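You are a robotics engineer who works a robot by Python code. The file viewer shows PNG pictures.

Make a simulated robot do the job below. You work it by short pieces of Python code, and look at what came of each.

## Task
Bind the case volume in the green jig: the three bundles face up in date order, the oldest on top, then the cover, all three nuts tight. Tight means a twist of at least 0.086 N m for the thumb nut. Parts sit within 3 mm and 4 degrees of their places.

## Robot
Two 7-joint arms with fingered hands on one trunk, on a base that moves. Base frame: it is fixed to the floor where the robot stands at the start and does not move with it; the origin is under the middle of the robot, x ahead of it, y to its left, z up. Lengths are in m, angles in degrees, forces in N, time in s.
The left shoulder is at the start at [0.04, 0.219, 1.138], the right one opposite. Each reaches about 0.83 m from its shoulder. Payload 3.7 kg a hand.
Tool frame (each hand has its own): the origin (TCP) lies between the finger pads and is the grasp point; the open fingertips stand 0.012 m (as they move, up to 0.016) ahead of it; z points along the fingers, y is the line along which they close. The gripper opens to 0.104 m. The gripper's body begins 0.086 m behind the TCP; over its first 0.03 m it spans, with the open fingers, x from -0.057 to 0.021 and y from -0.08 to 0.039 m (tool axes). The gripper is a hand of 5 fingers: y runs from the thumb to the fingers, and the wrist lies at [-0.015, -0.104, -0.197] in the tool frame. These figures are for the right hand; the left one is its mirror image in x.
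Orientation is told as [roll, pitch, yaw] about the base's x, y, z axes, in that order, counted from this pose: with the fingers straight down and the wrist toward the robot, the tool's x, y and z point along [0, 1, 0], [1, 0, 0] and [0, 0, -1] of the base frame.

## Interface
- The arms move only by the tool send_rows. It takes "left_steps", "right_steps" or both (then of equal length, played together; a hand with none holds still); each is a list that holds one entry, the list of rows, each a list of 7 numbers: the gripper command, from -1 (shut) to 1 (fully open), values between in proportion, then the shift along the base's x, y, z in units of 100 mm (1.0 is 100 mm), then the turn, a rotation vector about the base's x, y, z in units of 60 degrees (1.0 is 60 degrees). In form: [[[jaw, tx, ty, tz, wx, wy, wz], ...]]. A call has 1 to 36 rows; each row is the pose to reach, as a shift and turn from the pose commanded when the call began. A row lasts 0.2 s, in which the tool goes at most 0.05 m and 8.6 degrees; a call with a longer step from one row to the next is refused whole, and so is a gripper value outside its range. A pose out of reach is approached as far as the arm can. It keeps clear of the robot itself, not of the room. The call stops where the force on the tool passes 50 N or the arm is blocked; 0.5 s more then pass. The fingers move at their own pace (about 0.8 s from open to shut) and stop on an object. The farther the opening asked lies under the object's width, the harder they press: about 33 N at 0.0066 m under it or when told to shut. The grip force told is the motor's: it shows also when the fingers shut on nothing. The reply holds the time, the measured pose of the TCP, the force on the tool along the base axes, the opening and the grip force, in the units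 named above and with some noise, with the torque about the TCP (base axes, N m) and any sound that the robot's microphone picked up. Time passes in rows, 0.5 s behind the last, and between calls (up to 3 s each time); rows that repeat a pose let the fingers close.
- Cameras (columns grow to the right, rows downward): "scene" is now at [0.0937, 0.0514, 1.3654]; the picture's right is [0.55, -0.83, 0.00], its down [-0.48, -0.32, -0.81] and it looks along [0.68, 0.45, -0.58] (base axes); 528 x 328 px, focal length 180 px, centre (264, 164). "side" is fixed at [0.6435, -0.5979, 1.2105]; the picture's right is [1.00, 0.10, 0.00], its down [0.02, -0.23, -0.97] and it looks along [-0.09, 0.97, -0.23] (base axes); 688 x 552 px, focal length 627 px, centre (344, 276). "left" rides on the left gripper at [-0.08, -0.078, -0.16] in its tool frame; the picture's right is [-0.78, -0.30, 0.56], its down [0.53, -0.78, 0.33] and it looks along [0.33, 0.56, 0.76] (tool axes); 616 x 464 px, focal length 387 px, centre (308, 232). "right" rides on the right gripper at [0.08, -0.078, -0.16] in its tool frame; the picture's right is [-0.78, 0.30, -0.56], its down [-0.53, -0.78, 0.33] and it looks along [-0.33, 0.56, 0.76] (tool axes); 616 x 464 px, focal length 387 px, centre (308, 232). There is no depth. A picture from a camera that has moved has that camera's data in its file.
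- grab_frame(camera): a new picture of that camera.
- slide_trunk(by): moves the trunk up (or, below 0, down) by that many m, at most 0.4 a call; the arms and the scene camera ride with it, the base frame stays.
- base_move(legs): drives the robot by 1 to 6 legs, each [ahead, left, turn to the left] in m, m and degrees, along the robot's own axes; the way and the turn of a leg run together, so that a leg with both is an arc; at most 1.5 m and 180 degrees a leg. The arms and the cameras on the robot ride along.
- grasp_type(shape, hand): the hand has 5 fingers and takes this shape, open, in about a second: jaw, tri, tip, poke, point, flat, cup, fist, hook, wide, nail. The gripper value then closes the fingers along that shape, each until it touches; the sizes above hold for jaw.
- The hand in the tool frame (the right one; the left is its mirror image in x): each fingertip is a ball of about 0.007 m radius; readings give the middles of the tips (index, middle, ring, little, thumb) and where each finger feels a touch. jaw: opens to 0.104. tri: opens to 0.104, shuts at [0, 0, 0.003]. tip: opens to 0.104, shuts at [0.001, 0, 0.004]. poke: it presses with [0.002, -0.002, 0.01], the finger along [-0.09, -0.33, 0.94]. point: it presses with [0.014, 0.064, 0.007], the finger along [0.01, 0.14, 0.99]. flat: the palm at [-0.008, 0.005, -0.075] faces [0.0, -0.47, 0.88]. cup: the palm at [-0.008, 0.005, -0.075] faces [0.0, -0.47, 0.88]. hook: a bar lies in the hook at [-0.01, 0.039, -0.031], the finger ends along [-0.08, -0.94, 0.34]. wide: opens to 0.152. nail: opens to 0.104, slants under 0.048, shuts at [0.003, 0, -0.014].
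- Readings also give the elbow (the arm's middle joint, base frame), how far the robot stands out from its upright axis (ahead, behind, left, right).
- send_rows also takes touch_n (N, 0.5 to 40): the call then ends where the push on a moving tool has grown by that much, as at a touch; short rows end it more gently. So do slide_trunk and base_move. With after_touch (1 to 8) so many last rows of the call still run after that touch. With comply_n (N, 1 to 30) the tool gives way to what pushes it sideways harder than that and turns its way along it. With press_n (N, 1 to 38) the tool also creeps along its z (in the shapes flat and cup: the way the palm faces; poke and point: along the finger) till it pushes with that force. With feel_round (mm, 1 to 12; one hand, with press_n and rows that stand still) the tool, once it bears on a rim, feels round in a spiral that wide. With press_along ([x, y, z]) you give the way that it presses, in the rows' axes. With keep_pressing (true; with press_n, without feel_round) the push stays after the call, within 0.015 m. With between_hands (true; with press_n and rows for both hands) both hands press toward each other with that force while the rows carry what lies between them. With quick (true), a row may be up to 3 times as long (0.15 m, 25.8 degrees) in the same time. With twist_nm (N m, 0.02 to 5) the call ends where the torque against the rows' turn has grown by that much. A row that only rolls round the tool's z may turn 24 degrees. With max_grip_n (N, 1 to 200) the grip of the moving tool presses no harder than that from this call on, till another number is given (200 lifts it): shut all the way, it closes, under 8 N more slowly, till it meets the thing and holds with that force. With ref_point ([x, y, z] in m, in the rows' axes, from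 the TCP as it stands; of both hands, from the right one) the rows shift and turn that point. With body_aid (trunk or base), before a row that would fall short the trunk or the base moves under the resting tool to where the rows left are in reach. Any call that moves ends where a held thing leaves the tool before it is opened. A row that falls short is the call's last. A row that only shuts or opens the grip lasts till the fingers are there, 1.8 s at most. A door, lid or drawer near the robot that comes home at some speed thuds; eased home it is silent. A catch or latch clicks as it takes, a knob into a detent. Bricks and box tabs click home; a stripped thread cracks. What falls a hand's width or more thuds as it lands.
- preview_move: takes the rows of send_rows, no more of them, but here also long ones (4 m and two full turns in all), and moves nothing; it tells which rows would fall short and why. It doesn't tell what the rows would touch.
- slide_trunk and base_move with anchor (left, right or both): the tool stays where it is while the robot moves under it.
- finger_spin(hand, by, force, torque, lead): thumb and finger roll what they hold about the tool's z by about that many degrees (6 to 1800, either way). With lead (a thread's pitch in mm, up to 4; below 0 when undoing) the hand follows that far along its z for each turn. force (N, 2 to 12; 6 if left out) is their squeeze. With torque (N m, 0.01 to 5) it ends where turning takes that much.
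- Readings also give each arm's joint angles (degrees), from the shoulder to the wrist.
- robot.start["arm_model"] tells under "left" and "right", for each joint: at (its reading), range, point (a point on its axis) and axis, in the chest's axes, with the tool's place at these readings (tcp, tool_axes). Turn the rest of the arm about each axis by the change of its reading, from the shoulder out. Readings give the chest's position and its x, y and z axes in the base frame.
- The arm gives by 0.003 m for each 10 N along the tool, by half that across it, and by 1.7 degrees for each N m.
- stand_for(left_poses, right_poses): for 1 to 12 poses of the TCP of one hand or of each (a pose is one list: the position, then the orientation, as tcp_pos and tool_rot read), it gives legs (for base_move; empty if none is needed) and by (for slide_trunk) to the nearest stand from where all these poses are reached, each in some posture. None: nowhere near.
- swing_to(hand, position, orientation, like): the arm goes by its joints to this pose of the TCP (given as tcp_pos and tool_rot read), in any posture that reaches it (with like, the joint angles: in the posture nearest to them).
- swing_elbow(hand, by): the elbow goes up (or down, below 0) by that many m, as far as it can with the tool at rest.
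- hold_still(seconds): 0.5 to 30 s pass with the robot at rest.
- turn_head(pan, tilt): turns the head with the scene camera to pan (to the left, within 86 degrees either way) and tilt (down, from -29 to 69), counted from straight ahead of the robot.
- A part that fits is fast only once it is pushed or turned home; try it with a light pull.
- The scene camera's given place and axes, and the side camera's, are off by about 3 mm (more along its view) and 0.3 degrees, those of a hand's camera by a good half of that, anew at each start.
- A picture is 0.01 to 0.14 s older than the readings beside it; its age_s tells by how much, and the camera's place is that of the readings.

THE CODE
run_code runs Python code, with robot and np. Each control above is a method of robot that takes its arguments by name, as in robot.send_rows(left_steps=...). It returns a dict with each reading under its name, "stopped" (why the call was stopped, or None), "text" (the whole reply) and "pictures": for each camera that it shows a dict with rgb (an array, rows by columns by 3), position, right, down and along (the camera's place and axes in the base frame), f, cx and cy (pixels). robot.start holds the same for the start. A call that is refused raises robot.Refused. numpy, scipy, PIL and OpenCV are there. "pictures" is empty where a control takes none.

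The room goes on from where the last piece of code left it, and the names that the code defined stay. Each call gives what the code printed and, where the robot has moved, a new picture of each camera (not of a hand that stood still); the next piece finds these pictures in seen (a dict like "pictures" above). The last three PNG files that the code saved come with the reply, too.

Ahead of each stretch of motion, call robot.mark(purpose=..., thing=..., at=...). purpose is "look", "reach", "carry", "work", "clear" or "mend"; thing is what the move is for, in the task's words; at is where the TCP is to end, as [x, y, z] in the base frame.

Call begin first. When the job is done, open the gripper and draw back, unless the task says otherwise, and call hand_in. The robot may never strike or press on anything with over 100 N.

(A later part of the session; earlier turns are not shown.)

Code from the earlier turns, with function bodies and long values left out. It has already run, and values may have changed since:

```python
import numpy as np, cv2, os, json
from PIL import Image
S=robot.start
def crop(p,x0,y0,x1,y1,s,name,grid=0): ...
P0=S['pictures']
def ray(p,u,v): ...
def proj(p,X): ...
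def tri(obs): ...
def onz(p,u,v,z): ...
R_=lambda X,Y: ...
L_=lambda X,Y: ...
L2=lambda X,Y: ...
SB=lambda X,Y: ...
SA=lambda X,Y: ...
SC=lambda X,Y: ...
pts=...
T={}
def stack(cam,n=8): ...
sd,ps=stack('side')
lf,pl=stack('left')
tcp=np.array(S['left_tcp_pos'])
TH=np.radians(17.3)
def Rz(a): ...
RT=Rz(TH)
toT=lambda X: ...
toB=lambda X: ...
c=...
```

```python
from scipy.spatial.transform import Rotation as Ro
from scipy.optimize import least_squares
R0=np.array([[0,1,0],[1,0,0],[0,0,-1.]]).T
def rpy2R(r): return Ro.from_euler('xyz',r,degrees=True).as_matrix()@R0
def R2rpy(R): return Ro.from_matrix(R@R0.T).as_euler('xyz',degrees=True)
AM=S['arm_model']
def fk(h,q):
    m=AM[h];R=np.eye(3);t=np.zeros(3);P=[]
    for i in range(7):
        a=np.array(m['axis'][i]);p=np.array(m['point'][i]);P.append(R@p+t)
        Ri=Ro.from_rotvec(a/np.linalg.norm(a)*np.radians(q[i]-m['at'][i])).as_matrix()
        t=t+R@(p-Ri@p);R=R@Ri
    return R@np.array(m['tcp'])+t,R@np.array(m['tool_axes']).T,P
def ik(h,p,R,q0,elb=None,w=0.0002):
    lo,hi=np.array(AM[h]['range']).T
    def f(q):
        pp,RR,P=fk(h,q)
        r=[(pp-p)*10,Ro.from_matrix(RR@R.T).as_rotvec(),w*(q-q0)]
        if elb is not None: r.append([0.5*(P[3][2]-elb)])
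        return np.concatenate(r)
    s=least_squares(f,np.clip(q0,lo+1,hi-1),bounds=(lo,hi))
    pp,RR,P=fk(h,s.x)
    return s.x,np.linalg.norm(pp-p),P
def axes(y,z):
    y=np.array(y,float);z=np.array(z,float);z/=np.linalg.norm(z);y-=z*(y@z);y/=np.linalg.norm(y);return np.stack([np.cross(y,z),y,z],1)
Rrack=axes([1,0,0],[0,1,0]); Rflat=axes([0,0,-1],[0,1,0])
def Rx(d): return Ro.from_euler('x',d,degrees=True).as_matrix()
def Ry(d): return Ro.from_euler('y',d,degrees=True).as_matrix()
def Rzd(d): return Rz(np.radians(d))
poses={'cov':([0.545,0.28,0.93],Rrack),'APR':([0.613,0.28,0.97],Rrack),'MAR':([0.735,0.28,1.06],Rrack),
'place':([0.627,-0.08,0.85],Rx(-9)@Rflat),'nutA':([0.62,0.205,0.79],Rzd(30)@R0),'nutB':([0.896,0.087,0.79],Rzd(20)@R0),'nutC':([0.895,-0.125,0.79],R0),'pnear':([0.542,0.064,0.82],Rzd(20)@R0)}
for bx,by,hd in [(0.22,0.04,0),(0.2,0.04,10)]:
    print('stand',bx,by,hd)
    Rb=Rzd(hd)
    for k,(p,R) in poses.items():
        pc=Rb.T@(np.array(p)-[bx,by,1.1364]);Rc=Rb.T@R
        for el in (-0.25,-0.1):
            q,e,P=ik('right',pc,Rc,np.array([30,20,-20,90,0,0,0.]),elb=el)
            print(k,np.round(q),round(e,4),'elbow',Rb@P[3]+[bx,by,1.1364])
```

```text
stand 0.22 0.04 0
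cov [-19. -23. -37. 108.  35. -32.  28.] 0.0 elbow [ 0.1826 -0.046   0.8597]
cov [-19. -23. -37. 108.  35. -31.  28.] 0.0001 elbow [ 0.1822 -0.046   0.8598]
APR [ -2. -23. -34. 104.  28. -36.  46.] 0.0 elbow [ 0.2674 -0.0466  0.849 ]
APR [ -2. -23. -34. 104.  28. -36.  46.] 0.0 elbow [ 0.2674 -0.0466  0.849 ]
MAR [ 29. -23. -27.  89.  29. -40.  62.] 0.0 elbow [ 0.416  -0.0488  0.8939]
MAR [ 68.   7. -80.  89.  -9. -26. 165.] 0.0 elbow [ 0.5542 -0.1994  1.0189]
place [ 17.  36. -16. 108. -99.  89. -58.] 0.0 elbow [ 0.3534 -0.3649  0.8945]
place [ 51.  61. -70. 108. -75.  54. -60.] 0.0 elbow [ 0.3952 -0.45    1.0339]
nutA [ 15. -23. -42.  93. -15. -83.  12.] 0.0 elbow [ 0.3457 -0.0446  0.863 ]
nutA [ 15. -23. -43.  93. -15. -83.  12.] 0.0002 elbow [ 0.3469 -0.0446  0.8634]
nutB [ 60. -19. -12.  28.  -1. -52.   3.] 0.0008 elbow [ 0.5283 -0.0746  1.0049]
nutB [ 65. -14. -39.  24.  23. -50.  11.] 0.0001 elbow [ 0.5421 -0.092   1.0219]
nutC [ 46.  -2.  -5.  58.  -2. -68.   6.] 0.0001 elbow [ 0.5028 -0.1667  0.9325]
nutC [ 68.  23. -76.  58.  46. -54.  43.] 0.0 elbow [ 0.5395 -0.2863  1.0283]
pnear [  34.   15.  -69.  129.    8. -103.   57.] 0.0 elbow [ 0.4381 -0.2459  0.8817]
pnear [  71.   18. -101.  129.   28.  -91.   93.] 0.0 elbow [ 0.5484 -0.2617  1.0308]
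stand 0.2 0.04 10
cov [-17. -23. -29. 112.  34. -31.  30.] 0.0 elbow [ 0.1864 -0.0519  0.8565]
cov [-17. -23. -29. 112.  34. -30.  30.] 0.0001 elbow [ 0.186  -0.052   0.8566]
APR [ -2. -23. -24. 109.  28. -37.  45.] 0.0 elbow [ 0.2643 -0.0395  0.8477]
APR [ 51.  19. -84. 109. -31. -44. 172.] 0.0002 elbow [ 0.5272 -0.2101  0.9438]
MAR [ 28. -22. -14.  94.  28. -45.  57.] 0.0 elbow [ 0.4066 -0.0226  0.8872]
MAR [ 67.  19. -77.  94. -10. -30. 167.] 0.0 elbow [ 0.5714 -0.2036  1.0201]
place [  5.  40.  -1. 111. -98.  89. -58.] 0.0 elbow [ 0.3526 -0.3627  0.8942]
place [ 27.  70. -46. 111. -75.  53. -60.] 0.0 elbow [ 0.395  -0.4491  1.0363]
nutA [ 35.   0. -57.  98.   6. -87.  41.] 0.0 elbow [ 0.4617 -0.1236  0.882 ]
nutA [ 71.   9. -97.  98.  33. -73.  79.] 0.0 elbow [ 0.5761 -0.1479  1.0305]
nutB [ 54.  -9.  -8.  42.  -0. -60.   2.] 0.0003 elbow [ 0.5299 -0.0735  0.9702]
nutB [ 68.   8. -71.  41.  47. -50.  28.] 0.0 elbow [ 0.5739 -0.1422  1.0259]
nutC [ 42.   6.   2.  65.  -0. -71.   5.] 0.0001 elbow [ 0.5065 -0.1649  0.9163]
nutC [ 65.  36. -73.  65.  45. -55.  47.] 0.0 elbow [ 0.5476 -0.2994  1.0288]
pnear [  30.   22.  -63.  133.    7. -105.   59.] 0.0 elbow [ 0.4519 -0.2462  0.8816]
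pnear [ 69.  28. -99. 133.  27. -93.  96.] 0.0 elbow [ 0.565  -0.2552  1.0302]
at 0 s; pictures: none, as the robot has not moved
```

```python
HS=np.array([[-0.015,0.055,-0.02,.04],[0,-0.06,0,.015],[0,-0.045,-0.05,.02],[-0.015,0,-0.09,.05],[-0.015,-0.06,-0.14,.05],[-0.015,-0.104,-0.197,.06],[0.08,-0.078,-0.16,.035]])
def spheres(h,p,R):
    s=HS.copy()
    if h=='left': s[:,0]*=-1
    return np.c_[s[:,:3]@R.T+p,s[:,3]]
# hand cameras in tool frame (from start)
CT={}
for h in ('left','right'):
    R=rpy2R(S[h+'_tool_rot']);p=P0[h]
    CT[h]=dict(position=R.T@(np.array(p['position'])-S[h+'_tcp_pos']),**{k:R.T@np.array(p[k]) for k in('right','down','along')},f=p['f'],cx=p['cx'],cy=p['cy'])
    print(h,CT[h])
def camat(h,p,R):
    c=CT[h];return dict(position=R@c['position']+p,right=R@c['right'],down=R@c['down'],along=R@c['along'],f=c['f'],cx=c['cx'],cy=c['cy'])
obs=[]
for x,z in [(0.545,0.925),(0.613,0.97),(0.675,1.013),(0.735,1.057)]:
    for dz in (0,0.05):
        for y in np.arange(0.28,0.0,-0.04):
            obs+=spheres('right',np.array([x,y,z+dz]),Rrack).tolist()
            for a in np.arange(-0.02,0.17,0.03):
                for b in np.arange(-0.135,0.125,0.03): obs.append([x,y+a,z+dz+b,0.01])
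obs=np.array(obs)
BX,BY,HD=0.2,0.08,5
Rb=Rzd(HD);cb=np.array([BX,BY,1.1364])
key=np.array([[0.542,0.064,0.83],[0.702,0.064,0.83],[0.49,0.085,0.83],[0.755,0.085,0.83],[0.755,-0.03,0.85]])
lo,hi=np.array(AM['left']['range']).T
def cost(q,show=False):
    p,R,P=fk('left',q);p=Rb@p+cb;R=Rb@R;P=[Rb@x+cb for x in P]
    c=camat('left',p,R);uv=proj(c,key)
    s=spheres('left',p,R)
    arm=np.array([np.r_[P[3]+(P[5]-P[3])*t,0.06] for t in (0,.33,.66)])
    s=np.r_[s,arm]
    cl=(np.linalg.norm(s[:,None,:3]-obs[None,:,:3],axis=2)-s[:,None,3]-obs[None,:,3]).min()
    sl=(s[:,:3]-cb)@Rb
    body=(np.linalg.norm(sl[:,:2]-np.c_[np.zeros(len(s)),np.clip(sl[:,1],-0.05,0.05)],axis=1)-s[:,3]-0.14).min()
    d=np.linalg.norm(c['position']-[0.622,0.064,0.825])
    vis=np.maximum(0,np.r_[uv[:,0]-595,20-uv[:,1],uv[:,1]-440,345-uv[:,0]+np.minimum(0,(uv[:,1]-220))*0.9]).sum()
    lim=np.maximum(0,np.r_[lo+12-q,q-hi+12]).sum()
    J=d+10*max(0,0.06-cl)+10*max(0,0.02-body)+0.003*vis+0.01*lim+0.00025*np.abs(q-AM['left']['at']).sum()+0.3*abs(c['position'][1]-0.064)
    if show: print(np.round(q),'tcp',p,'rpy',R2rpy(R).round(),'cam',c['position'],'d %.3f cl %.3f body %.3f'%(d,cl,body),'elbow',P[3],uv.round().tolist())
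    return J
from scipy.optimize import minimize
rng=np.random.default_rng(0);res=[]
for i in range(8):
    q0,_,_=ik('left',Rb.T@(np.array([0.48,0.28,1.15])+rng.normal(0,.03,3)-cb),Rb.T@Rzd(rng.uniform(-100,-20))@Ry(rng.uniform(-30,20))@R0,np.array(AM['left']['at']))
    r=minimize(cost,q0,method='Nelder-Mead',options=dict(maxfev=900,initial_simplex=q0+np.r_[np.zeros((1,7)),np.eye(7)*10]))
    res.append((r.fun,r.x))
for f,q in sorted(res,key=lambda a:a[0]): print(round(f,3),end=' ');cost(q,True)
```

```text
left {'position': array([-0.0801, -0.0774, -0.1617]), 'right': array([-0.7775, -0.2974,  0.5541]), 'down': array([ 0.5343, -0.7772,  0.3324]), 'along': array([0.3318, 0.5545, 0.7631]), 'f': 387.2, 'cx': 308.0, 'cy': 232.0}
right {'position': array([ 0.0788, -0.0775, -0.1605]), 'right': array([-0.7758,  0.2944, -0.5581]), 'down': array([-0.534 , -0.7775,  0.3322]), 'along': array([-0.3361,  0.5558,  0.7604]), 'f': 387.2, 'cx': 308.0, 'cy': 232.0}
0.674 [  7. 129.  38. 132. 130. -46.  19.] tcp [0.4997 0.242  1.1861] rpy [  4.  -9. -36.] cam [0.3649 0.2266 1.328 ] d 0.588 cl 0.060 body 0.020 elbow [0.1909 0.5347 1.349 ] [[553.0, 246.0], [440.0, 216.0], [595.0, 277.0], [406.0, 219.0], [433.0, 152.0]]
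0.676 [ -3. 127.  53. 132. 120. -59. -12.] tcp [0.5135 0.276  1.19  ] rpy [ 35.   8. -63.] cam [0.3422 0.2624 1.285 ] d 0.574 cl 0.060 body 0.024 elbow [0.2222 0.5431 1.3414] [[536.0, 35.0], [429.0, 108.0], [595.0, 20.0], [407.0, 137.0], [379.0, 68.0]]
0.677 [  9. 135.  30. 132. 130. -33.  35.] tcp [0.5291 0.223  1.1987] rpy [-10. -16. -21.] cam [0.3974 0.2189 1.3443] d 0.587 cl 0.060 body 0.045 elbow [0.1828 0.5154 1.3674] [[560.0, 363.0], [455.0, 289.0], [595.0, 411.0], [420.0, 280.0], [468.0, 223.0]]
0.677 [  9. 130.  34. 132. 134. -46.   7.] tcp [0.4968 0.2536 1.1811] rpy [  9.  -7. -43.] cam [0.3561 0.2401 1.3174] d 0.587 cl 0.060 body 0.020 elbow [0.1817 0.5316 1.3509] [[549.0, 207.0], [433.0, 196.0], [595.0, 229.0], [401.0, 205.0], [417.0, 135.0]]
0.688 [-12. 119.  62. 132. 116. -62. -17.] tcp [0.5199 0.2831 1.1888] rpy [ 37.   6. -69.] cam [0.3452 0.2882 1.2784] d 0.577 cl 0.060 body 0.044 elbow [0.2419 0.5704 1.3021] [[538.0, 41.0], [436.0, 121.0], [595.0, 20.0], [417.0, 151.0], [385.0, 87.0]]
0.689 [ -8. 124.  58. 132. 123. -64. -18.] tcp [0.4999 0.2779 1.1747] rpy [ 32.  12. -69.] cam [0.3359 0.2758 1.2826] d 0.580 cl 0.060 body 0.029 elbow [0.2372 0.5539 1.327 ] [[469.0, 58.0], [381.0, 130.0], [518.0, 42.0], [364.0, 158.0], [332.0, 96.0]]
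0.696 [  6. 125.  36. 132. 129. -46. -38.] tcp [0.5284 0.2799 1.1875] rpy [ 39.   5. -77.] cam [0.3521 0.3106 1.2681] d 0.575 cl 0.060 body 0.065 elbow [0.193  0.5502 1.3307] [[536.0, 48.0], [445.0, 139.0], [591.0, 20.0], [430.0, 172.0], [391.0, 114.0]]
0.709 [-16. 121.  62. 132. 141. -42. -84.] tcp [0.5135 0.1832 1.2146] rpy [  58.   16. -118.] cam [0.3865 0.3278 1.2534] d 0.556 cl 0.060 body 0.069 elbow [0.2553 0.5653 1.308 ] [[571.0, 76.0], [566.0, 204.0], [595.0, 21.0], [582.0, 244.0], [494.0, 223.0]]
at 0 s; pictures: none, as the robot has not moved
```

```python
LOG=[]
def rec(r):
    global cur
    cur=r;LOG.append({k:v for k,v in r.items() if k!='pictures'});return r
def pose(h='right',r=None):
    r=r or cur;return toT(r[h+'_tcp_pos']),RT.T@rpy2R(r[h+'_tool_rot'])
def show(h='right',r=None):
    r=r or cur;p,R=pose(h,r)
    print('t',r['t'],'stopped',r['stopped'],'| T pos',p,'rpy',R2rpy(R).round(2),'F',toT(r[h+'_force']).round(2),'M',toT(r[h+'_torque']).round(3),'open',r[h+'_opening'],'gf',r[h+'_gripper_force'],'q',r[h+'_joint angles'],'elbow',toT(r[h+'_elbow']).round(3))
d=toB([0.2,0.08,0])-[0.004,-0.001,0];a=np.radians(22.2)
leg=(Rz(-a/2)@d)*(a/2)/np.sin(a/2)
print(leg)
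robot.mark(purpose='reach',thing='the bundles in the rack (stand at the table)',at=(Rz(a)@np.array([0.287,0.0516,1.198])+d).tolist())
r=rec(robot.base_move(legs=[[float(leg[0]),float(leg[1]),22.2]]))
print(r['text'])
r=rec(robot.turn_head(pan=-3,tilt=50))
show();show('left');print(toT([*r['robot x, y, heading'][:2],0]),r['robot x, y, heading'][2]-17.3)
```

```text
[0.1876 0.1035 0.    ]
t: 2.3
left_tcp_pos: [0.3208, 0.6799, 1.1983]
left_tool_rot: [-0.1, 0.0, 22.3]
left_force: [1.0, 0.0, 0.1]
left_torque: [0.03, -0.01, 0.0]
left_opening: 0.1036
left_gripper_force: 0.0
left_shape: jaw
left_fingertips: [[-0.0056, 0.058, 0.0034], [0.0106, 0.0594, 0.0042], [0.0282, 0.0599, -0.0004], [0.043, 0.0568, -0.0192], [-0.0003, -0.0593, 0.0027]]
left_joint angles: [29.2, 117.2, 0.9, 104.2, 114.7, -76.7, 13.5]
left_elbow: [-0.0406, 0.5978, 1.2741]
right_tcp_pos: [0.4121, 0.2945, 1.1993]
right_tool_rot: [-0.1, 0.0, 22.3]
right_force: [0.7, -0.3, 0.2]
right_torque: [0.01, 0.0, 0.01]
right_opening: 0.1035
right_gripper_force: 0.0
right_shape: jaw
right_fingertips: [[0.0058, 0.0582, 0.003], [-0.0114, 0.0587, 0.0034], [-0.0279, 0.0588, 0.0], [-0.0431, 0.0576, -0.019], [-0.0001, -0.0593, 0.0019]]
right_joint angles: [131.8, 8.2, -71.8, 108.7, 100.9, -106.1, 102.8]
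right_elbow: [0.5057, 0.0145, 1.3556]
trunk travel left (down, up): [-0.375, 0.096]
robot x, y, heading: [0.1596, 0.1386, 22.1]
stands out: [0.43, 0.36, 0.576, 0.307]
chest position: [0.161, 0.1408, 1.1374]
chest axes: [[0.9258, 0.378, -0.0007], [-0.378, 0.9258, -0.0026], [-0.0003, 0.0026, 1.0]]
head pan, tilt: [33.5, 35.4]
t 3.7 stopped None | T pos [0.4792 0.1592 1.1981] rpy [0. 0. 5.] F [-0.8 -0.9  0.2] M [-0.015 -0.016 -0.01 ] open 0.1035 gf 0.0 q [131.8, 8.1, -71.8, 108.6, 100.9, -106.1, 102.8] elbow [ 0.487 -0.137  1.356]
t 3.7 stopped None | T pos [0.508  0.5525 1.1985] rpy [-0.1  0.   5. ] F [ 0.48 -0.15 -0.2 ] M [-0.028 -0.023  0.01 ] open 0.1036 gf 0.1 q [29.3, 117.2, 0.8, 104.2, 114.7, -76.7, 13.4] elbow [0.139 0.583 1.274]
[0.1936 0.0848 0.    ] 4.800000000000001
at 4 s; pictures: scene, right, left, side
```

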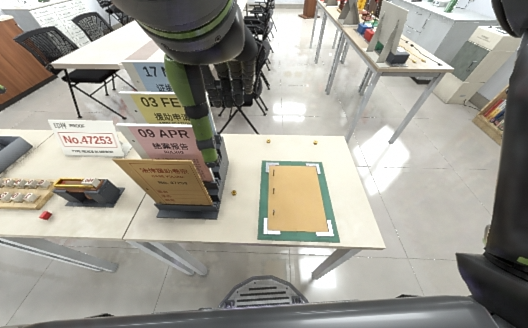

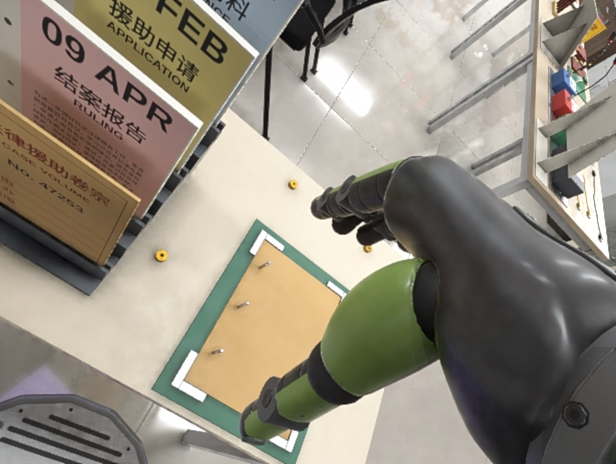

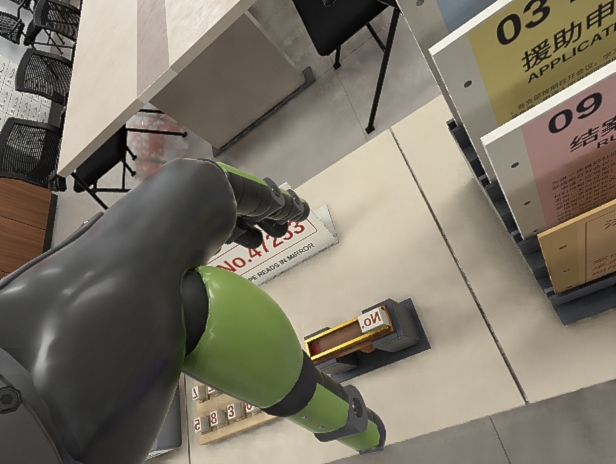

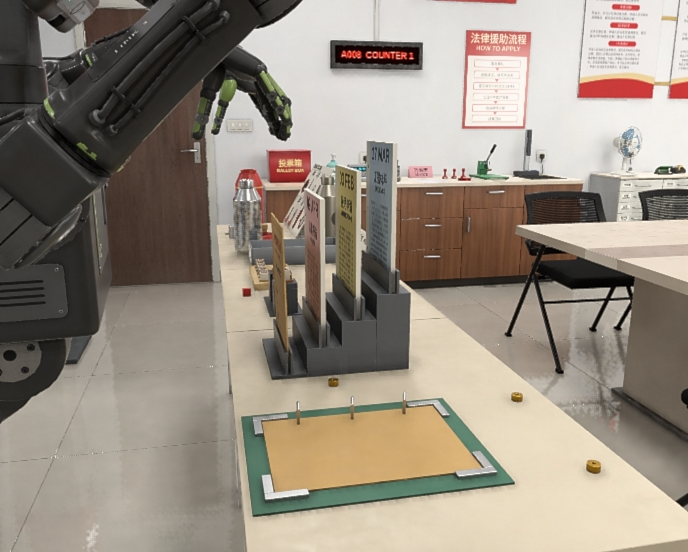

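```python
def TC(p):
    q=dict(p)
    for k in('position','right','down','along'): q[k]=toT(p[k])
    return q
def grab(cam,n=6):
    p,_=stack(cam,n);return TC(p)
P0T={k:TC(v) for k,v in P0.items()}
P0T['side']=TC(sd);P0T['left']=TC(lf)
P1={c:grab(c) for c in('scene','right','left','side')}
def ov(p,x0,y0,x1,y1,s,name,pts=[],segs=[],grid=20):
    c=crop(p,x0,y0,x1,y1,s,name,grid)
    for X in pts:
        u=proj(p,X);cv2.circle(c,(int(round((u[0]-x0)*s*16)),int(round((u[1]-y0)*s*16))),32,(255,0,255),-1,cv2.LINE_AA,4)
    for A,B in segs:
        u=proj(p,A);v=proj(p,B);cv2.line(c,(int(round((u[0]-x0)*s*16)),int(round((u[1]-y0)*s*16))),(int(round((v[0]-x0)*s*16)),int(round((v[1]-y0)*s*16))),(255,0,255),1,cv2.LINE_AA,4)
    Image.fromarray(c).save(name);return c
TP=[toT(v) for v in T.values()]
ov(P1['right'],130,170,390,464,4,'a.png',TP)
ov(P1['right'],0,0,310,300,4,'b.png',TP)
ov(P1['left'],390,0,616,330,4,'c.png',TP)
```

```text
at 4 s; pictures: a.png, b.png, c.png
```

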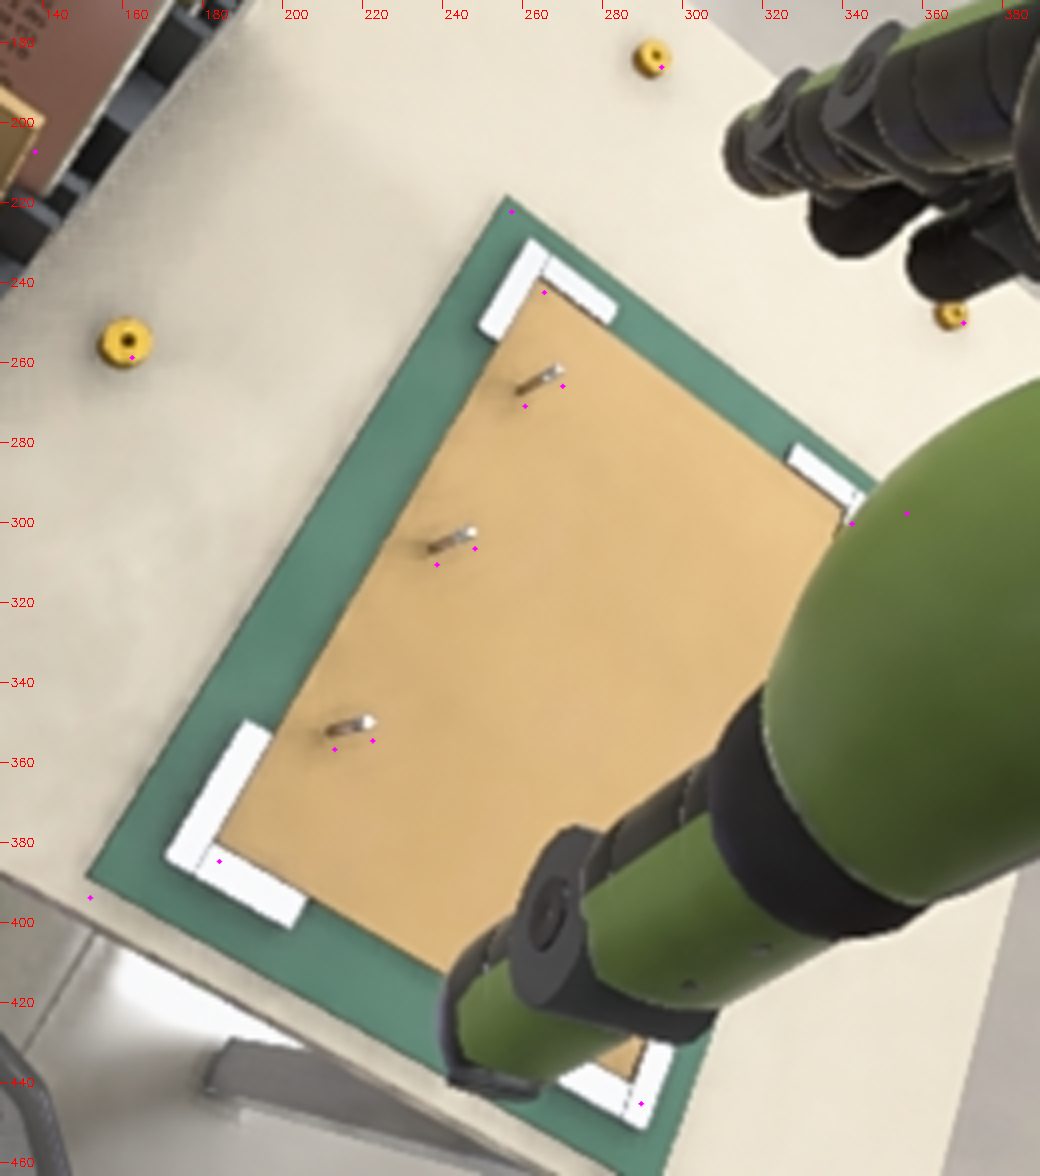

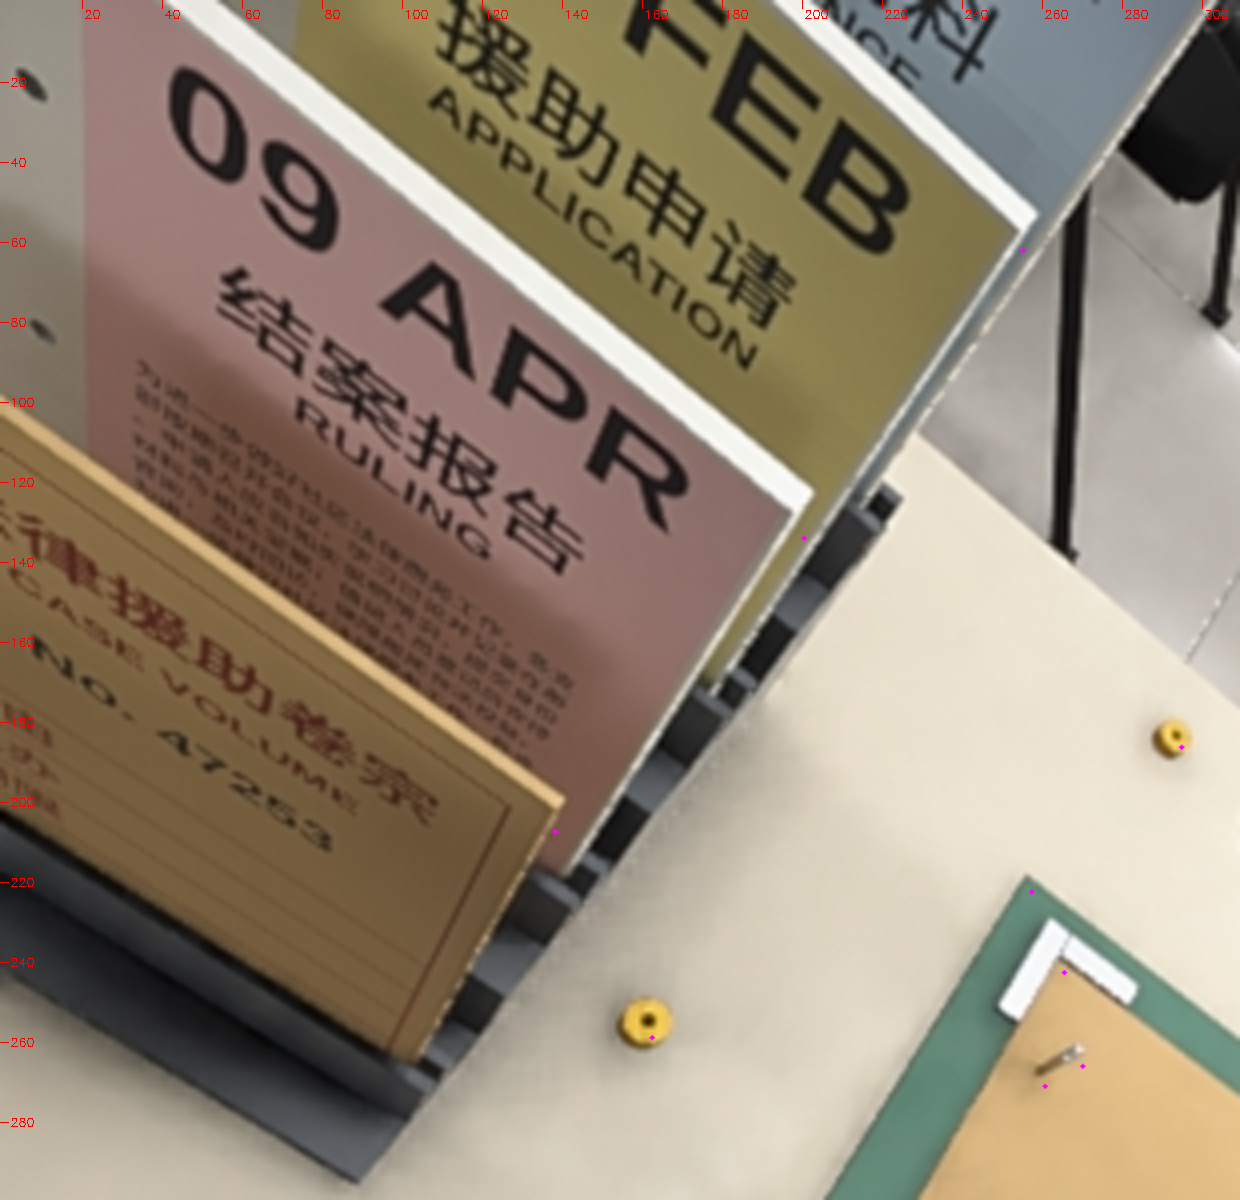

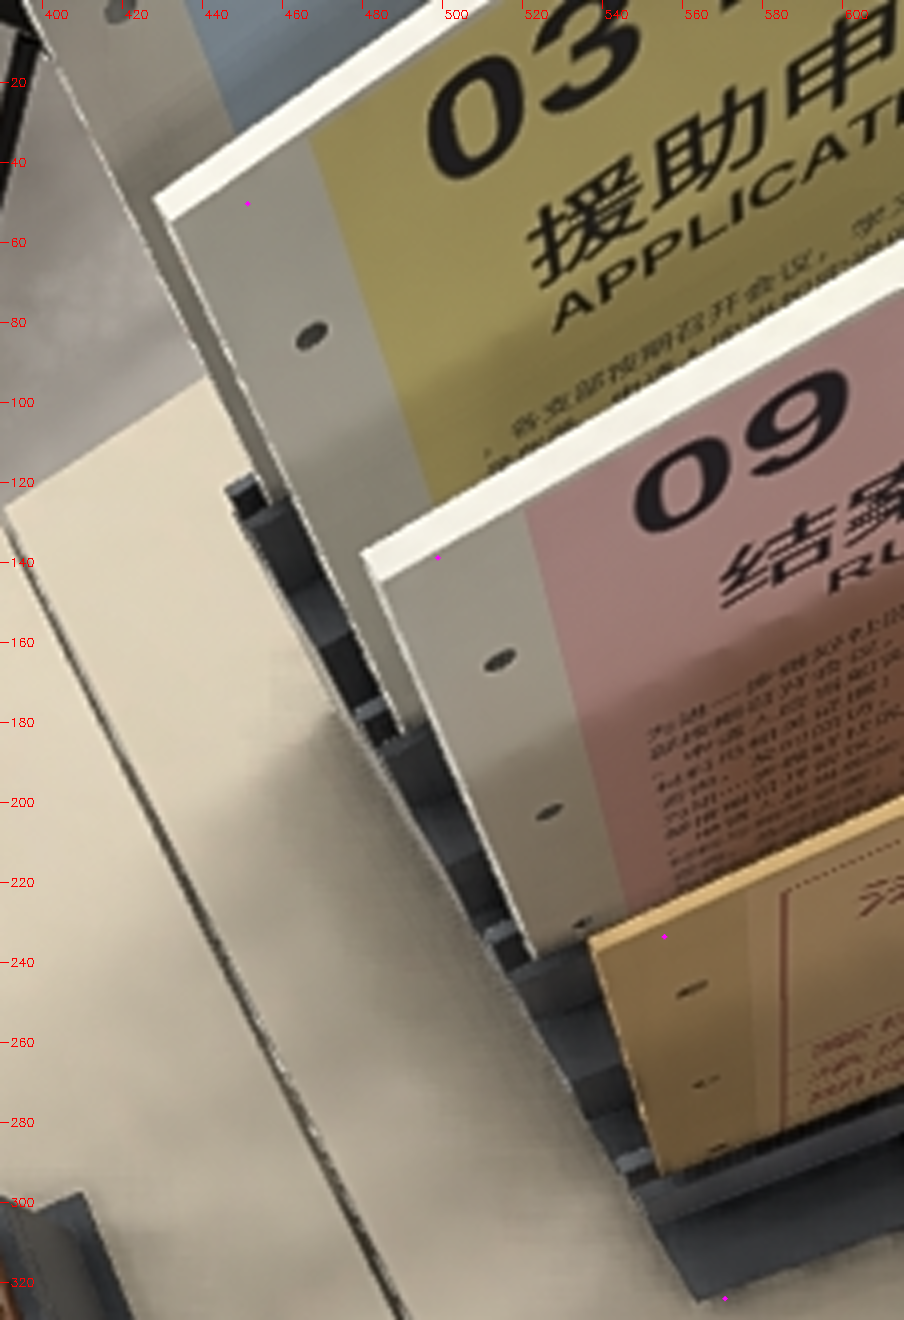

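```python
ov(P1['scene'],100,50,230,230,6,'a.png',TP,grid=10)
ov(P1['scene'],225,130,355,250,8,'b.png',TP,grid=10)
ov(P1['side'],230,120,450,400,4,'c.png',[])
```

```text
at 4 s; pictures: a.png, b.png, c.png
```

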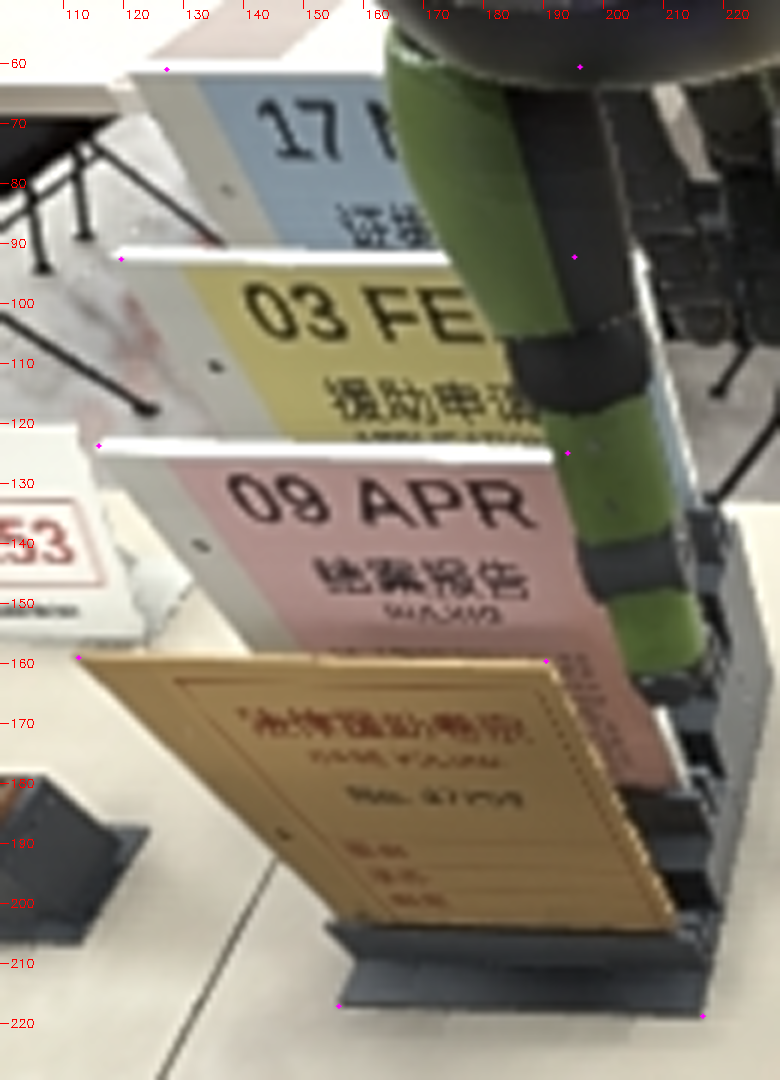

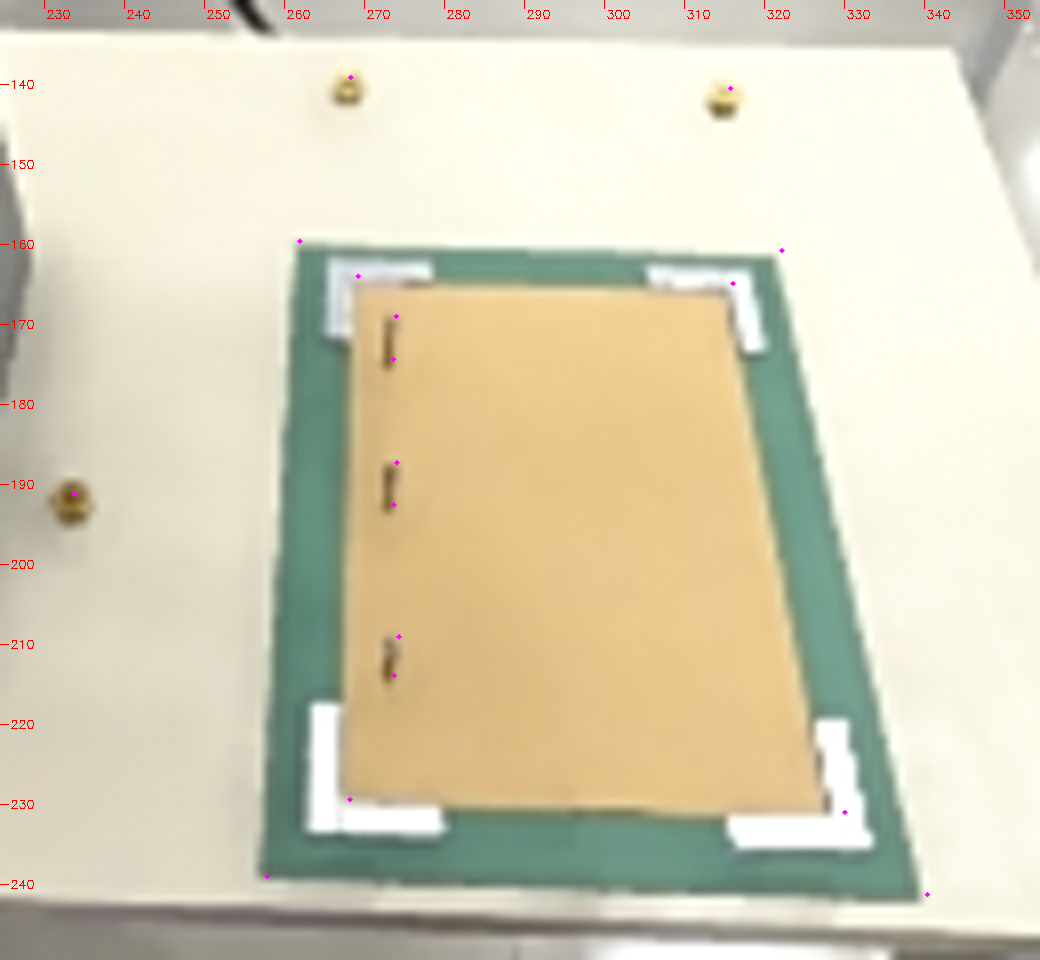

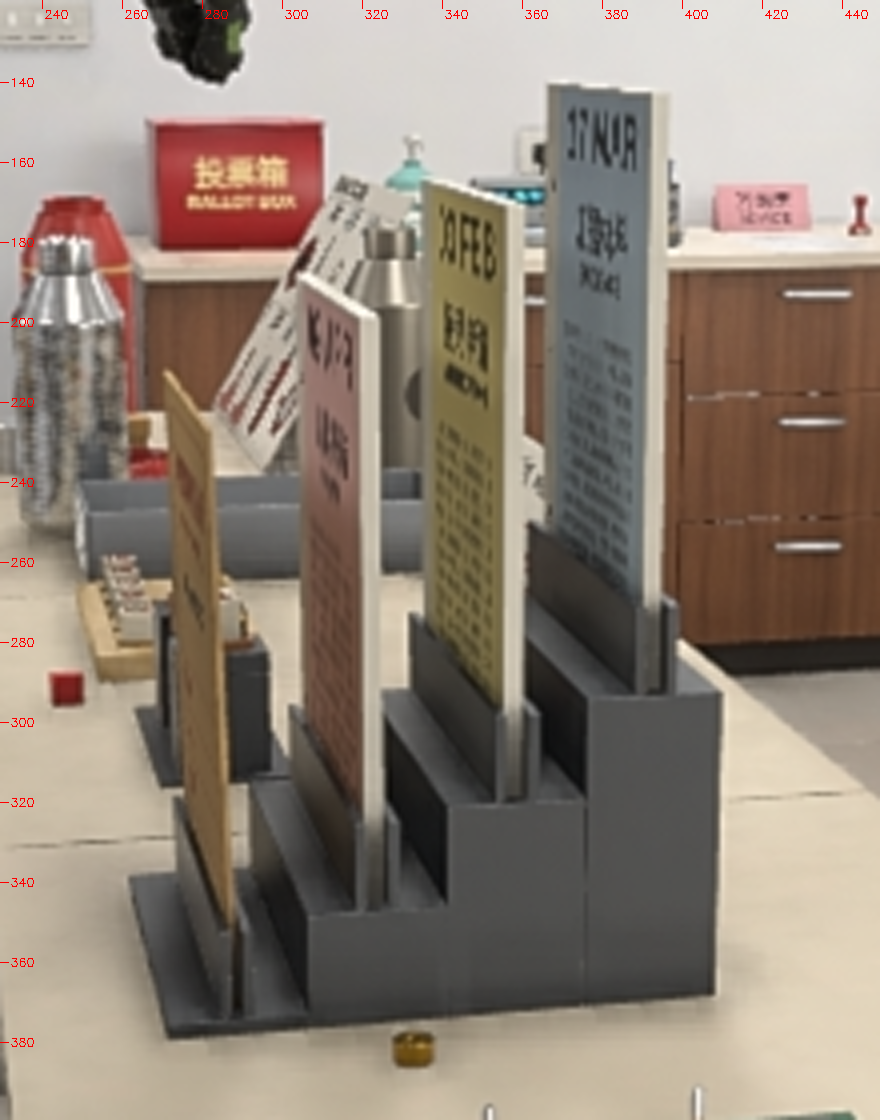

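```python
VIEW={'r0':(P0T['right'],'right',0),'l0':(P0T['left'],'left',0),'s0':(P0T['scene'],'scene',0),'side':(P0T['side'],'side',2),
      'r1':(P1['right'],'right',1),'l1':(P1['left'],'left',1),'s1':(P1['scene'],'scene',1)}
OBS=[]
def add(view,x0,y0,s,d,sig=0.3):
    for k,(X,Y) in d.items(): OBS.append((view,k,x0+X/s,y0+Y/s,sig))
add('r0',0,0,4,dict(gFL=(428,179),gFR=(971,437),gNL=(162,851),gNR=(873,1033),bF=(505,367),bM=(452,521),bN=(394,693),tF=(519,319),tM=(466,474),tN=(406,653),nA=(6,350),nB=(561,21),nC=(985,254),oFL=(467,215),oFR=(939,436),oNL=(241,818),oNR=(843,982),eFLx=(432,309),eNLx=(287,691),eNRx=(864,869),eFRx=(926,521)))
add('l0',376,0,4,dict(gFL=(203,565),gFR=(627,92),gNL=(938,1020),bF=(425,551),bM=(600,647),bN=(810,763),tF=(407,507),tM=(588,602),tN=(807,715),nA=(322,935),nB=(62,410),nC=(388,39),oFL=(252,540),oFR=(623,127),oNL=(934,940),eFLx=(344,595),eNLx=(777,848),eFRx=(742,161)))
add('l0',120,50,3,dict(MtR=(293,58),FtR=(472,214),AtR=(657,373),CtR=(855,549),rNR=(1111,752),rNL=(815,1045),Ah2=(543,822),Ch2=(683,951),Ch3=(763,960)))
add('side',230,370,3,dict(gFL=(637,84),gFR=(853,337),gNL=(34,140),gNR=(69,435),nA=(311,29),nB=(861,73),nC=(1092,279),oFL=(623,90),oFR=(800,302),oNL=(69,141),oNR=(105,383),eFLx=(529,98),eNLx=(172,132),eNRx=(237,369),eFRx=(683,313)))
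add('side',285,370,8,dict(tF=(956,181),tM=(539,217),tN=(105,257),bF=(952,350),bM=(537,393),bN=(107,434)))
add('side',230,120,4,dict(MtR=(651,94),FtR=(507,207),AtR=(361,315),CtR=(207,416),MtL=(548,86),FtL=(422,182),AtL=(298,275),CtL=(164,372),rNR=(168,1032),rNL=(128,877),AtRb=(378,314),FtRb=(523,206),MtRb=(668,93)),0.4)
add('s0',170,85,5,dict(gFL=(573,480),gNL=(487,757),gNR=(849,852),MtR=(397,72),FtR=(375,157),AtR=(350,252),CtR=(311,357),AtL=(116,224),CtL=(76,323),rNR=(343,648),rNL=(127,598),oNL=(514,738),oNR=(825,820)),0.4)
add('r1',130,170,4,dict(gFL=(507,195),gNL=(86,875),bF=(520,391),bM=(433,549),bN=(331,733),tF=(557,371),tM=(470,533),tN=(368,722),nA=(129,341),nB=(656,55),nC=(955,313),oFL=(531,238),oNL=(164,856),oNR=(643,1130),eFLx=(479,327),eNLx=(247,719)))
add('r1',0,0,4,dict(FtR=(1021,231),FtRb=(1038,214),AtR=(795,512),AtRb=(815,491),CtR=(558,810),rNR=(358,1182),Ah1=(31,85),Ah2=(42,331)))
add('l1',390,0,4,dict(FtL=(170,222),AtL=(381,582),CtL=(594,951),rNL=(700,1302),Ah1=(500,660),Ah2=(549,812),Ah3=(583,923),Fh1=(312,335),Ch1=(692,990),Ch2=(706,1083),Ch3=(716,1148)))
add('s1',225,130,8,dict(gFL=(297,244),gFR=(776,257),gNL=(258,878),gNR=(921,901),oFL=(328,259),oFR=(750,270),oNL=(307,831),oNR=(874,847),eNLx=(312,703),eNRx=(847,719)),0.3)
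add('s1',100,50,6,dict(AtL=(98,453),CtL=(76,659),CtR=(548,667),rNL=(339,1006),rNR=(705,1017),Ah1=(202,546),Fh1=(216,366),Ch2=(283,835),FtL=(117,261),MtL=(129,75)),0.4)
def corr(p,m):
    q=dict(p);Rc=np.stack([p['right'],p['down'],p['along']],1)
    q['position']=p['position']+Rc@m[:3];Rn=Rc@Ro.from_rotvec(m[3:6]).as_matrix()
    q['right'],q['down'],q['along']=Rn.T;return q
def shiftcam(p,o):
    q=dict(p);R=Rz(o[2]);q['position']=R@p['position']+[o[0],o[1],0]
    for k in('right','down','along'): q[k]=R@p[k]
    return q
CAMS=['right','left','scene','side'];SIG={'right':(.0018,.003),'left':(.0018,.003),'scene':(.003,.005),'side':(.003,.005)}
def BA(pv=(0.0005,0.001),odo=0.005,verbose=True,dist=False):
    names=sorted({o[1] for o in OBS if len({q[0] for q in OBS if q[1]==o[1]})>1})
    obs=[o for o in OBS if o[1] in names];vs=list(VIEW)
    X0=np.array([tri([(VIEW[o[0]][0],o[2],o[3]) for o in obs if o[1]==n])[0] for n in names])
    def unpack(x):
        M={c:x[6*i:6*i+6] for i,c in enumerate(CAMS)};o=x[24:27];K=x[27:31];V={v:x[31+6*i:37+6*i] for i,v in enumerate(vs)}
        X=x[31+6*len(vs):].reshape(-1,3);C={}
        for v in vs:
            p,c,ph=VIEW[v];q=corr(corr(p,V[v]),M[c])
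            C[v]=shiftcam(q,o) if ph!=1 else q
        return M,o,K,V,X,C
    idx={v:[i for i,o in enumerate(obs) if o[0]==v] for v in vs};pi=np.array([names.index(o[1]) for o in obs]);UV=np.array([o[2:4] for o in obs]);SG=np.array([o[4] for o in obs])
    def res(x):
        M,o,K,V,X,C=unpack(x);E=np.zeros((len(obs),2))
        for v in vs:
            if not idx[v]: continue
            u=proj(C[v],X[pi[idx[v]]]);c=np.array([C[v]['cx'],C[v]['cy']]);n=(u-c)/C[v]['f']
            u=c+(u-c)*(1+K[CAMS.index(VIEW[v][1])]*(n**2).sum(1,keepdims=True));E[idx[v]]=u-UV[idx[v]]
        return E
    def f(x):
        M,o,K,V,X,C=unpack(x);E=res(x)/SG[:,None];E=E/np.sqrt(np.sqrt(1+(E/2)**2))
        r=[E.ravel(),o/[odo,odo,odo],K/(0.05 if dist else 1e-6)]
        for c in CAMS: r+= [M[c][:3]/SIG[c][0],M[c][3:]/SIG[c][1]]
        for v in vs: r+=[V[v][:3]/pv[0],V[v][3:]/pv[1]]
        return np.concatenate(r)
    s=least_squares(f,np.r_[np.zeros(31+6*len(vs)),X0.ravel()],x_scale=1e-3)
    M,o,K,V,X,C=unpack(s.x);E=res(s.x)
    if verbose:
        print('cost',s.cost,'rms',np.sqrt((E**2).mean()),'odo',o,'K',K)
        for c in CAMS: print(c,M[c][:3]*1000,np.degrees(M[c][3:]))
        for v in vs: print(v,(V[v][:3]*1000).round(2),np.degrees(V[v][3:]).round(3),'rms',np.sqrt((E[idx[v]]**2).mean()).round(2) if idx[v] else None)
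        print([(o[0],o[1],e.round(1).tolist()) for o,e in zip(obs,E) if np.abs(e).max()>0.8])
    return M,dict(zip(names,X)),C
_=BA(dist=True)
MNT,X3,CV=BA()
for k,v in X3.items(): print(k,v)
```

```text
cost 63.5169577112379 rms 0.23987401880105969 odo [0.0012 0.0027 0.0002] K [ 0.0006 -0.0014 -0.006   0.029 ]
right [-2.0554  0.9686 -3.1707] [-0.1133 -0.0539 -0.0348]
left [ 0.5943 -1.1101  1.8964] [-0.1516 -0.0031  0.0927]
scene [-1.1395 -1.7503 -2.8923] [ 0.03   -0.184  -0.0462]
side [ 0.0086 -0.1564 -0.7243] [-0.0495 -0.0198  0.0705]
r0 [-0.06  0.06 -0.11] [ 0.007 -0.035  0.012] rms 0.26
l0 [-0.28 -0.09  0.24] [-0.025 -0.031  0.017] rms 0.21
s0 [ 0.12  0.15 -0.22] [-0.026  0.017 -0.007] rms 0.37
side [ 0.   -0.   -0.02] [-0.002 -0.001  0.003] rms 0.28
r1 [-0.1   0.01 -0.14] [-0.02   0.029 -0.016] rms 0.17
l1 [ 0.32  0.   -0.1 ] [ 0.008  0.031 -0.007] rms 0.06
s1 [-0.15 -0.2   0.14] [ 0.028 -0.024  0.006] rms 0.19
[('l0', 'CtR', [0.0, -1.1]), ('side', 'CtR', [-1.3, 1.3]), ('s0', 'AtR', [-0.9, 0.4])]
cost 64.85476052805859 rms 0.243976113609227 odo [ 0.001   0.0028 -0.0002] K [ 0. -0. -0.  0.]
right [-2.0932  1.0833 -3.0412] [-0.1319 -0.0302 -0.0143]
left [ 0.5942 -1.0825  1.788 ] [-0.1351  0.0088  0.0938]
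scene [-0.773  -1.5387 -4.2347] [ 0.0308 -0.1793 -0.027 ]
side [ 0.9074  0.2504 -0.0197] [-0.0571 -0.0446  0.0919]
r0 [-0.04  0.07 -0.12] [ 0.003 -0.032  0.014] rms 0.27
l0 [-0.27 -0.07  0.24] [-0.021 -0.031  0.015] rms 0.22
s0 [ 0.13  0.18 -0.21] [-0.032  0.021 -0.007] rms 0.38
side [ 0.03  0.01 -0.  ] [-0.002 -0.002  0.004] rms 0.29
r1 [-0.12  0.01 -0.12] [-0.018  0.028 -0.016] rms 0.17
l1 [ 0.32 -0.01 -0.1 ] [ 0.006  0.032 -0.004] rms 0.06
s1 [-0.15 -0.23  0.09] [ 0.033 -0.028  0.006] rms 0.18
[('l0', 'CtR', [0.0, -1.2]), ('side', 'CtR', [-1.6, 1.0]), ('s0', 'AtR', [-0.9, 0.4])]
Ah1 [0.6101 0.4274 1.0431]
Ah2 [0.61   0.4274 0.9637]
AtL [0.611  0.442  1.0894]
AtR [0.6112 0.2615 1.0908]
AtRb [0.6187 0.2616 1.091 ]
Ch2 [0.5481 0.4273 0.9188]
Ch3 [0.5496 0.4273 0.8409]
CtL [0.5464 0.4421 1.0445]
CtR [0.5442 0.261  1.0496]
Fh1 [0.6718 0.4275 1.0876]
FtL [0.6736 0.4423 1.1334]
FtR [0.6737 0.262  1.1343]
FtRb [0.6807 0.2617 1.1349]
MtL [0.7353 0.4441 1.1776]
MtR [0.7346 0.2626 1.1792]
bF [0.7032 0.0689 0.7881]
bM [0.6234 0.0689 0.7876]
bN [0.5433 0.0689 0.7876]
eFLx [0.7155 0.0996 0.7902]
eFRx [ 0.7153 -0.1126  0.7922]
eNLx [0.5307 0.0995 0.7905]
eNRx [ 0.5311 -0.1133  0.7918]
gFL [0.7818 0.1173 0.7842]
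gFR [ 0.782  -0.1312  0.7842]
gNL [0.4639 0.1174 0.7842]
gNR [ 0.4648 -0.1307  0.7838]
nA [0.6224 0.2107 0.7908]
nB [0.898  0.0922 0.7906]
nC [ 0.8959 -0.1209  0.7905]
oFL [0.7672 0.0995 0.7903]
oFR [ 0.767  -0.1127  0.7911]
oNL [0.4796 0.0996 0.7907]
oNR [ 0.4799 -0.1124  0.7919]
rNL [0.5211 0.4497 0.7879]
rNR [0.5229 0.253  0.7853]
tF [0.7025 0.0692 0.8216]
tM [0.623  0.0692 0.822 ]
tN [0.5434 0.069  0.8221]
at 4 s; pictures: none, as the robot has not moved
```

```python
from scipy.spatial.transform import Slerp
CMD={'right':list(pose('right')),'left':list(pose('left'))}
JAW={'right':1.0,'left':1.0}
jw=lambda w:float(np.clip(w/0.104*2-1,-1,1))
def mkrows(h,path):
    p0,R0_=CMD[h];rows=[]
    for j,p,R in path:
        rows.append([float(j)]+(toB(np.array(p)-p0)*10).tolist()+(toB(Ro.from_matrix(R@R0_.T).as_rotvec(degrees=True))/60).tolist())
    return rows
def smooth(h,way,vmax=0.035,wmax=7.0,n=None,ease=True,start=None):
    """way: list of (jaw,p,R); a flowing path through them"""
    from scipy.interpolate import PchipInterpolator
    s0=start or (JAW[h],*CMD[h]);W=[s0]+list(way)
    V=np.array([np.r_[w[0],w[1],Ro.from_matrix(w[2]@s0[2].T).as_rotvec(degrees=True)] for w in W])
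    L=np.r_[0,np.cumsum([max(np.linalg.norm(b[1:4]-a[1:4])/vmax,np.linalg.norm(b[4:]-a[4:])/wmax,0.05) for a,b in zip(V[:-1],V[1:])])]
    I=PchipInterpolator(L,V)
    n=n or max(1,int(np.ceil(L[-1]*(1.2 if ease else 1))))
    t=np.arange(1,n+1)/n
    if ease:
        a=0.17;t=np.where(t<a,t*t/(2*a),np.where(t>1-a,(1-a)-(1-t)**2/(2*a),t-a/2))/(1-a)
    return [(float(np.clip(v[0],-1,1)),v[1:4],Ro.from_rotvec(v[4:],degrees=True).as_matrix()@s0[2]) for v in I(t*L[-1])]
def send(right=None,left=None,**kw):
    a={}
    if right: a['right_steps']=[mkrows('right',right)]
    if left: a['left_steps']=[mkrows('left',left)]
    r=rec(robot.send_rows(**a,**kw))
    for h,pa in(('right',right),('left',left)):
        if pa:
            if r['stopped'] or kw.get('press_n') or kw.get('comply_n'): CMD[h]=list(pose(h))
            else: CMD[h]=[np.array(pa[-1][1]),pa[-1][2]]
            JAW[h]=pa[-1][0];show(h)
    return r
def prev(right=None,left=None):
    a={}
    if right: a['right_steps']=[mkrows('right',right)]
    if left: a['left_steps']=[mkrows('left',left)]
    r=robot.preview_move(**a);print(r['text']);return r
def mark(purpose,thing,p): robot.mark(purpose=purpose,thing=thing,at=toB(p).tolist())
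CMD['right']=[np.array([0.4800,0.1590,1.1987]),Rzd(5)@R0];CMD['left']=[np.array([0.5082,0.5535,1.1985]),Rzd(5)@R0]
mid=(0.2,np.array([0.555,0.14,1.06]),Rx(38)@Rzd(3)@R0)
pre=(jw(0.028),np.array([0.6148,0.222,0.971]),Rrack)
print(proj(camat('right',*mid[1:]),[X3[k] for k in('tF','tM','tN','gFL','gNL','nA','nB')]))
p1=smooth('right',[mid]);p2=smooth('right',[pre],start=mid)
print(len(p1),len(p2))
r=prev(p1+p2+[(pre[0],pre[1]+[0,0.07,0],Rrack)])
print({k:v for k,v in r.items() if k not in('text','pictures')})
```

```text
[[409.1988 308.8986]
 [395.0669 374.7868]
 [377.5543 457.8518]
 [380.0222 261.5672]
 [300.082  538.888 ]
 [272.4002 344.1811]
 [414.2112 203.1121]]
7 9
every row is in reach
right fingertips at the last pose, as now bent (base frame): [[0.555, 0.48, 0.977], [0.555, 0.482, 0.96], [0.557, 0.478, 0.943], [0.56, 0.459, 0.928], [0.443, 0.445, 0.971]]
{'stopped': None, 'every row is in reach': '', 'right fingertips at the last pose, as now bent (base frame)': [[0.555, 0.48, 0.977], [0.555, 0.482, 0.96], [0.557, 0.478, 0.943], [0.56, 0.459, 0.928], [0.443, 0.445, 0.971]]}
at 4 s; pictures: scene, side
```

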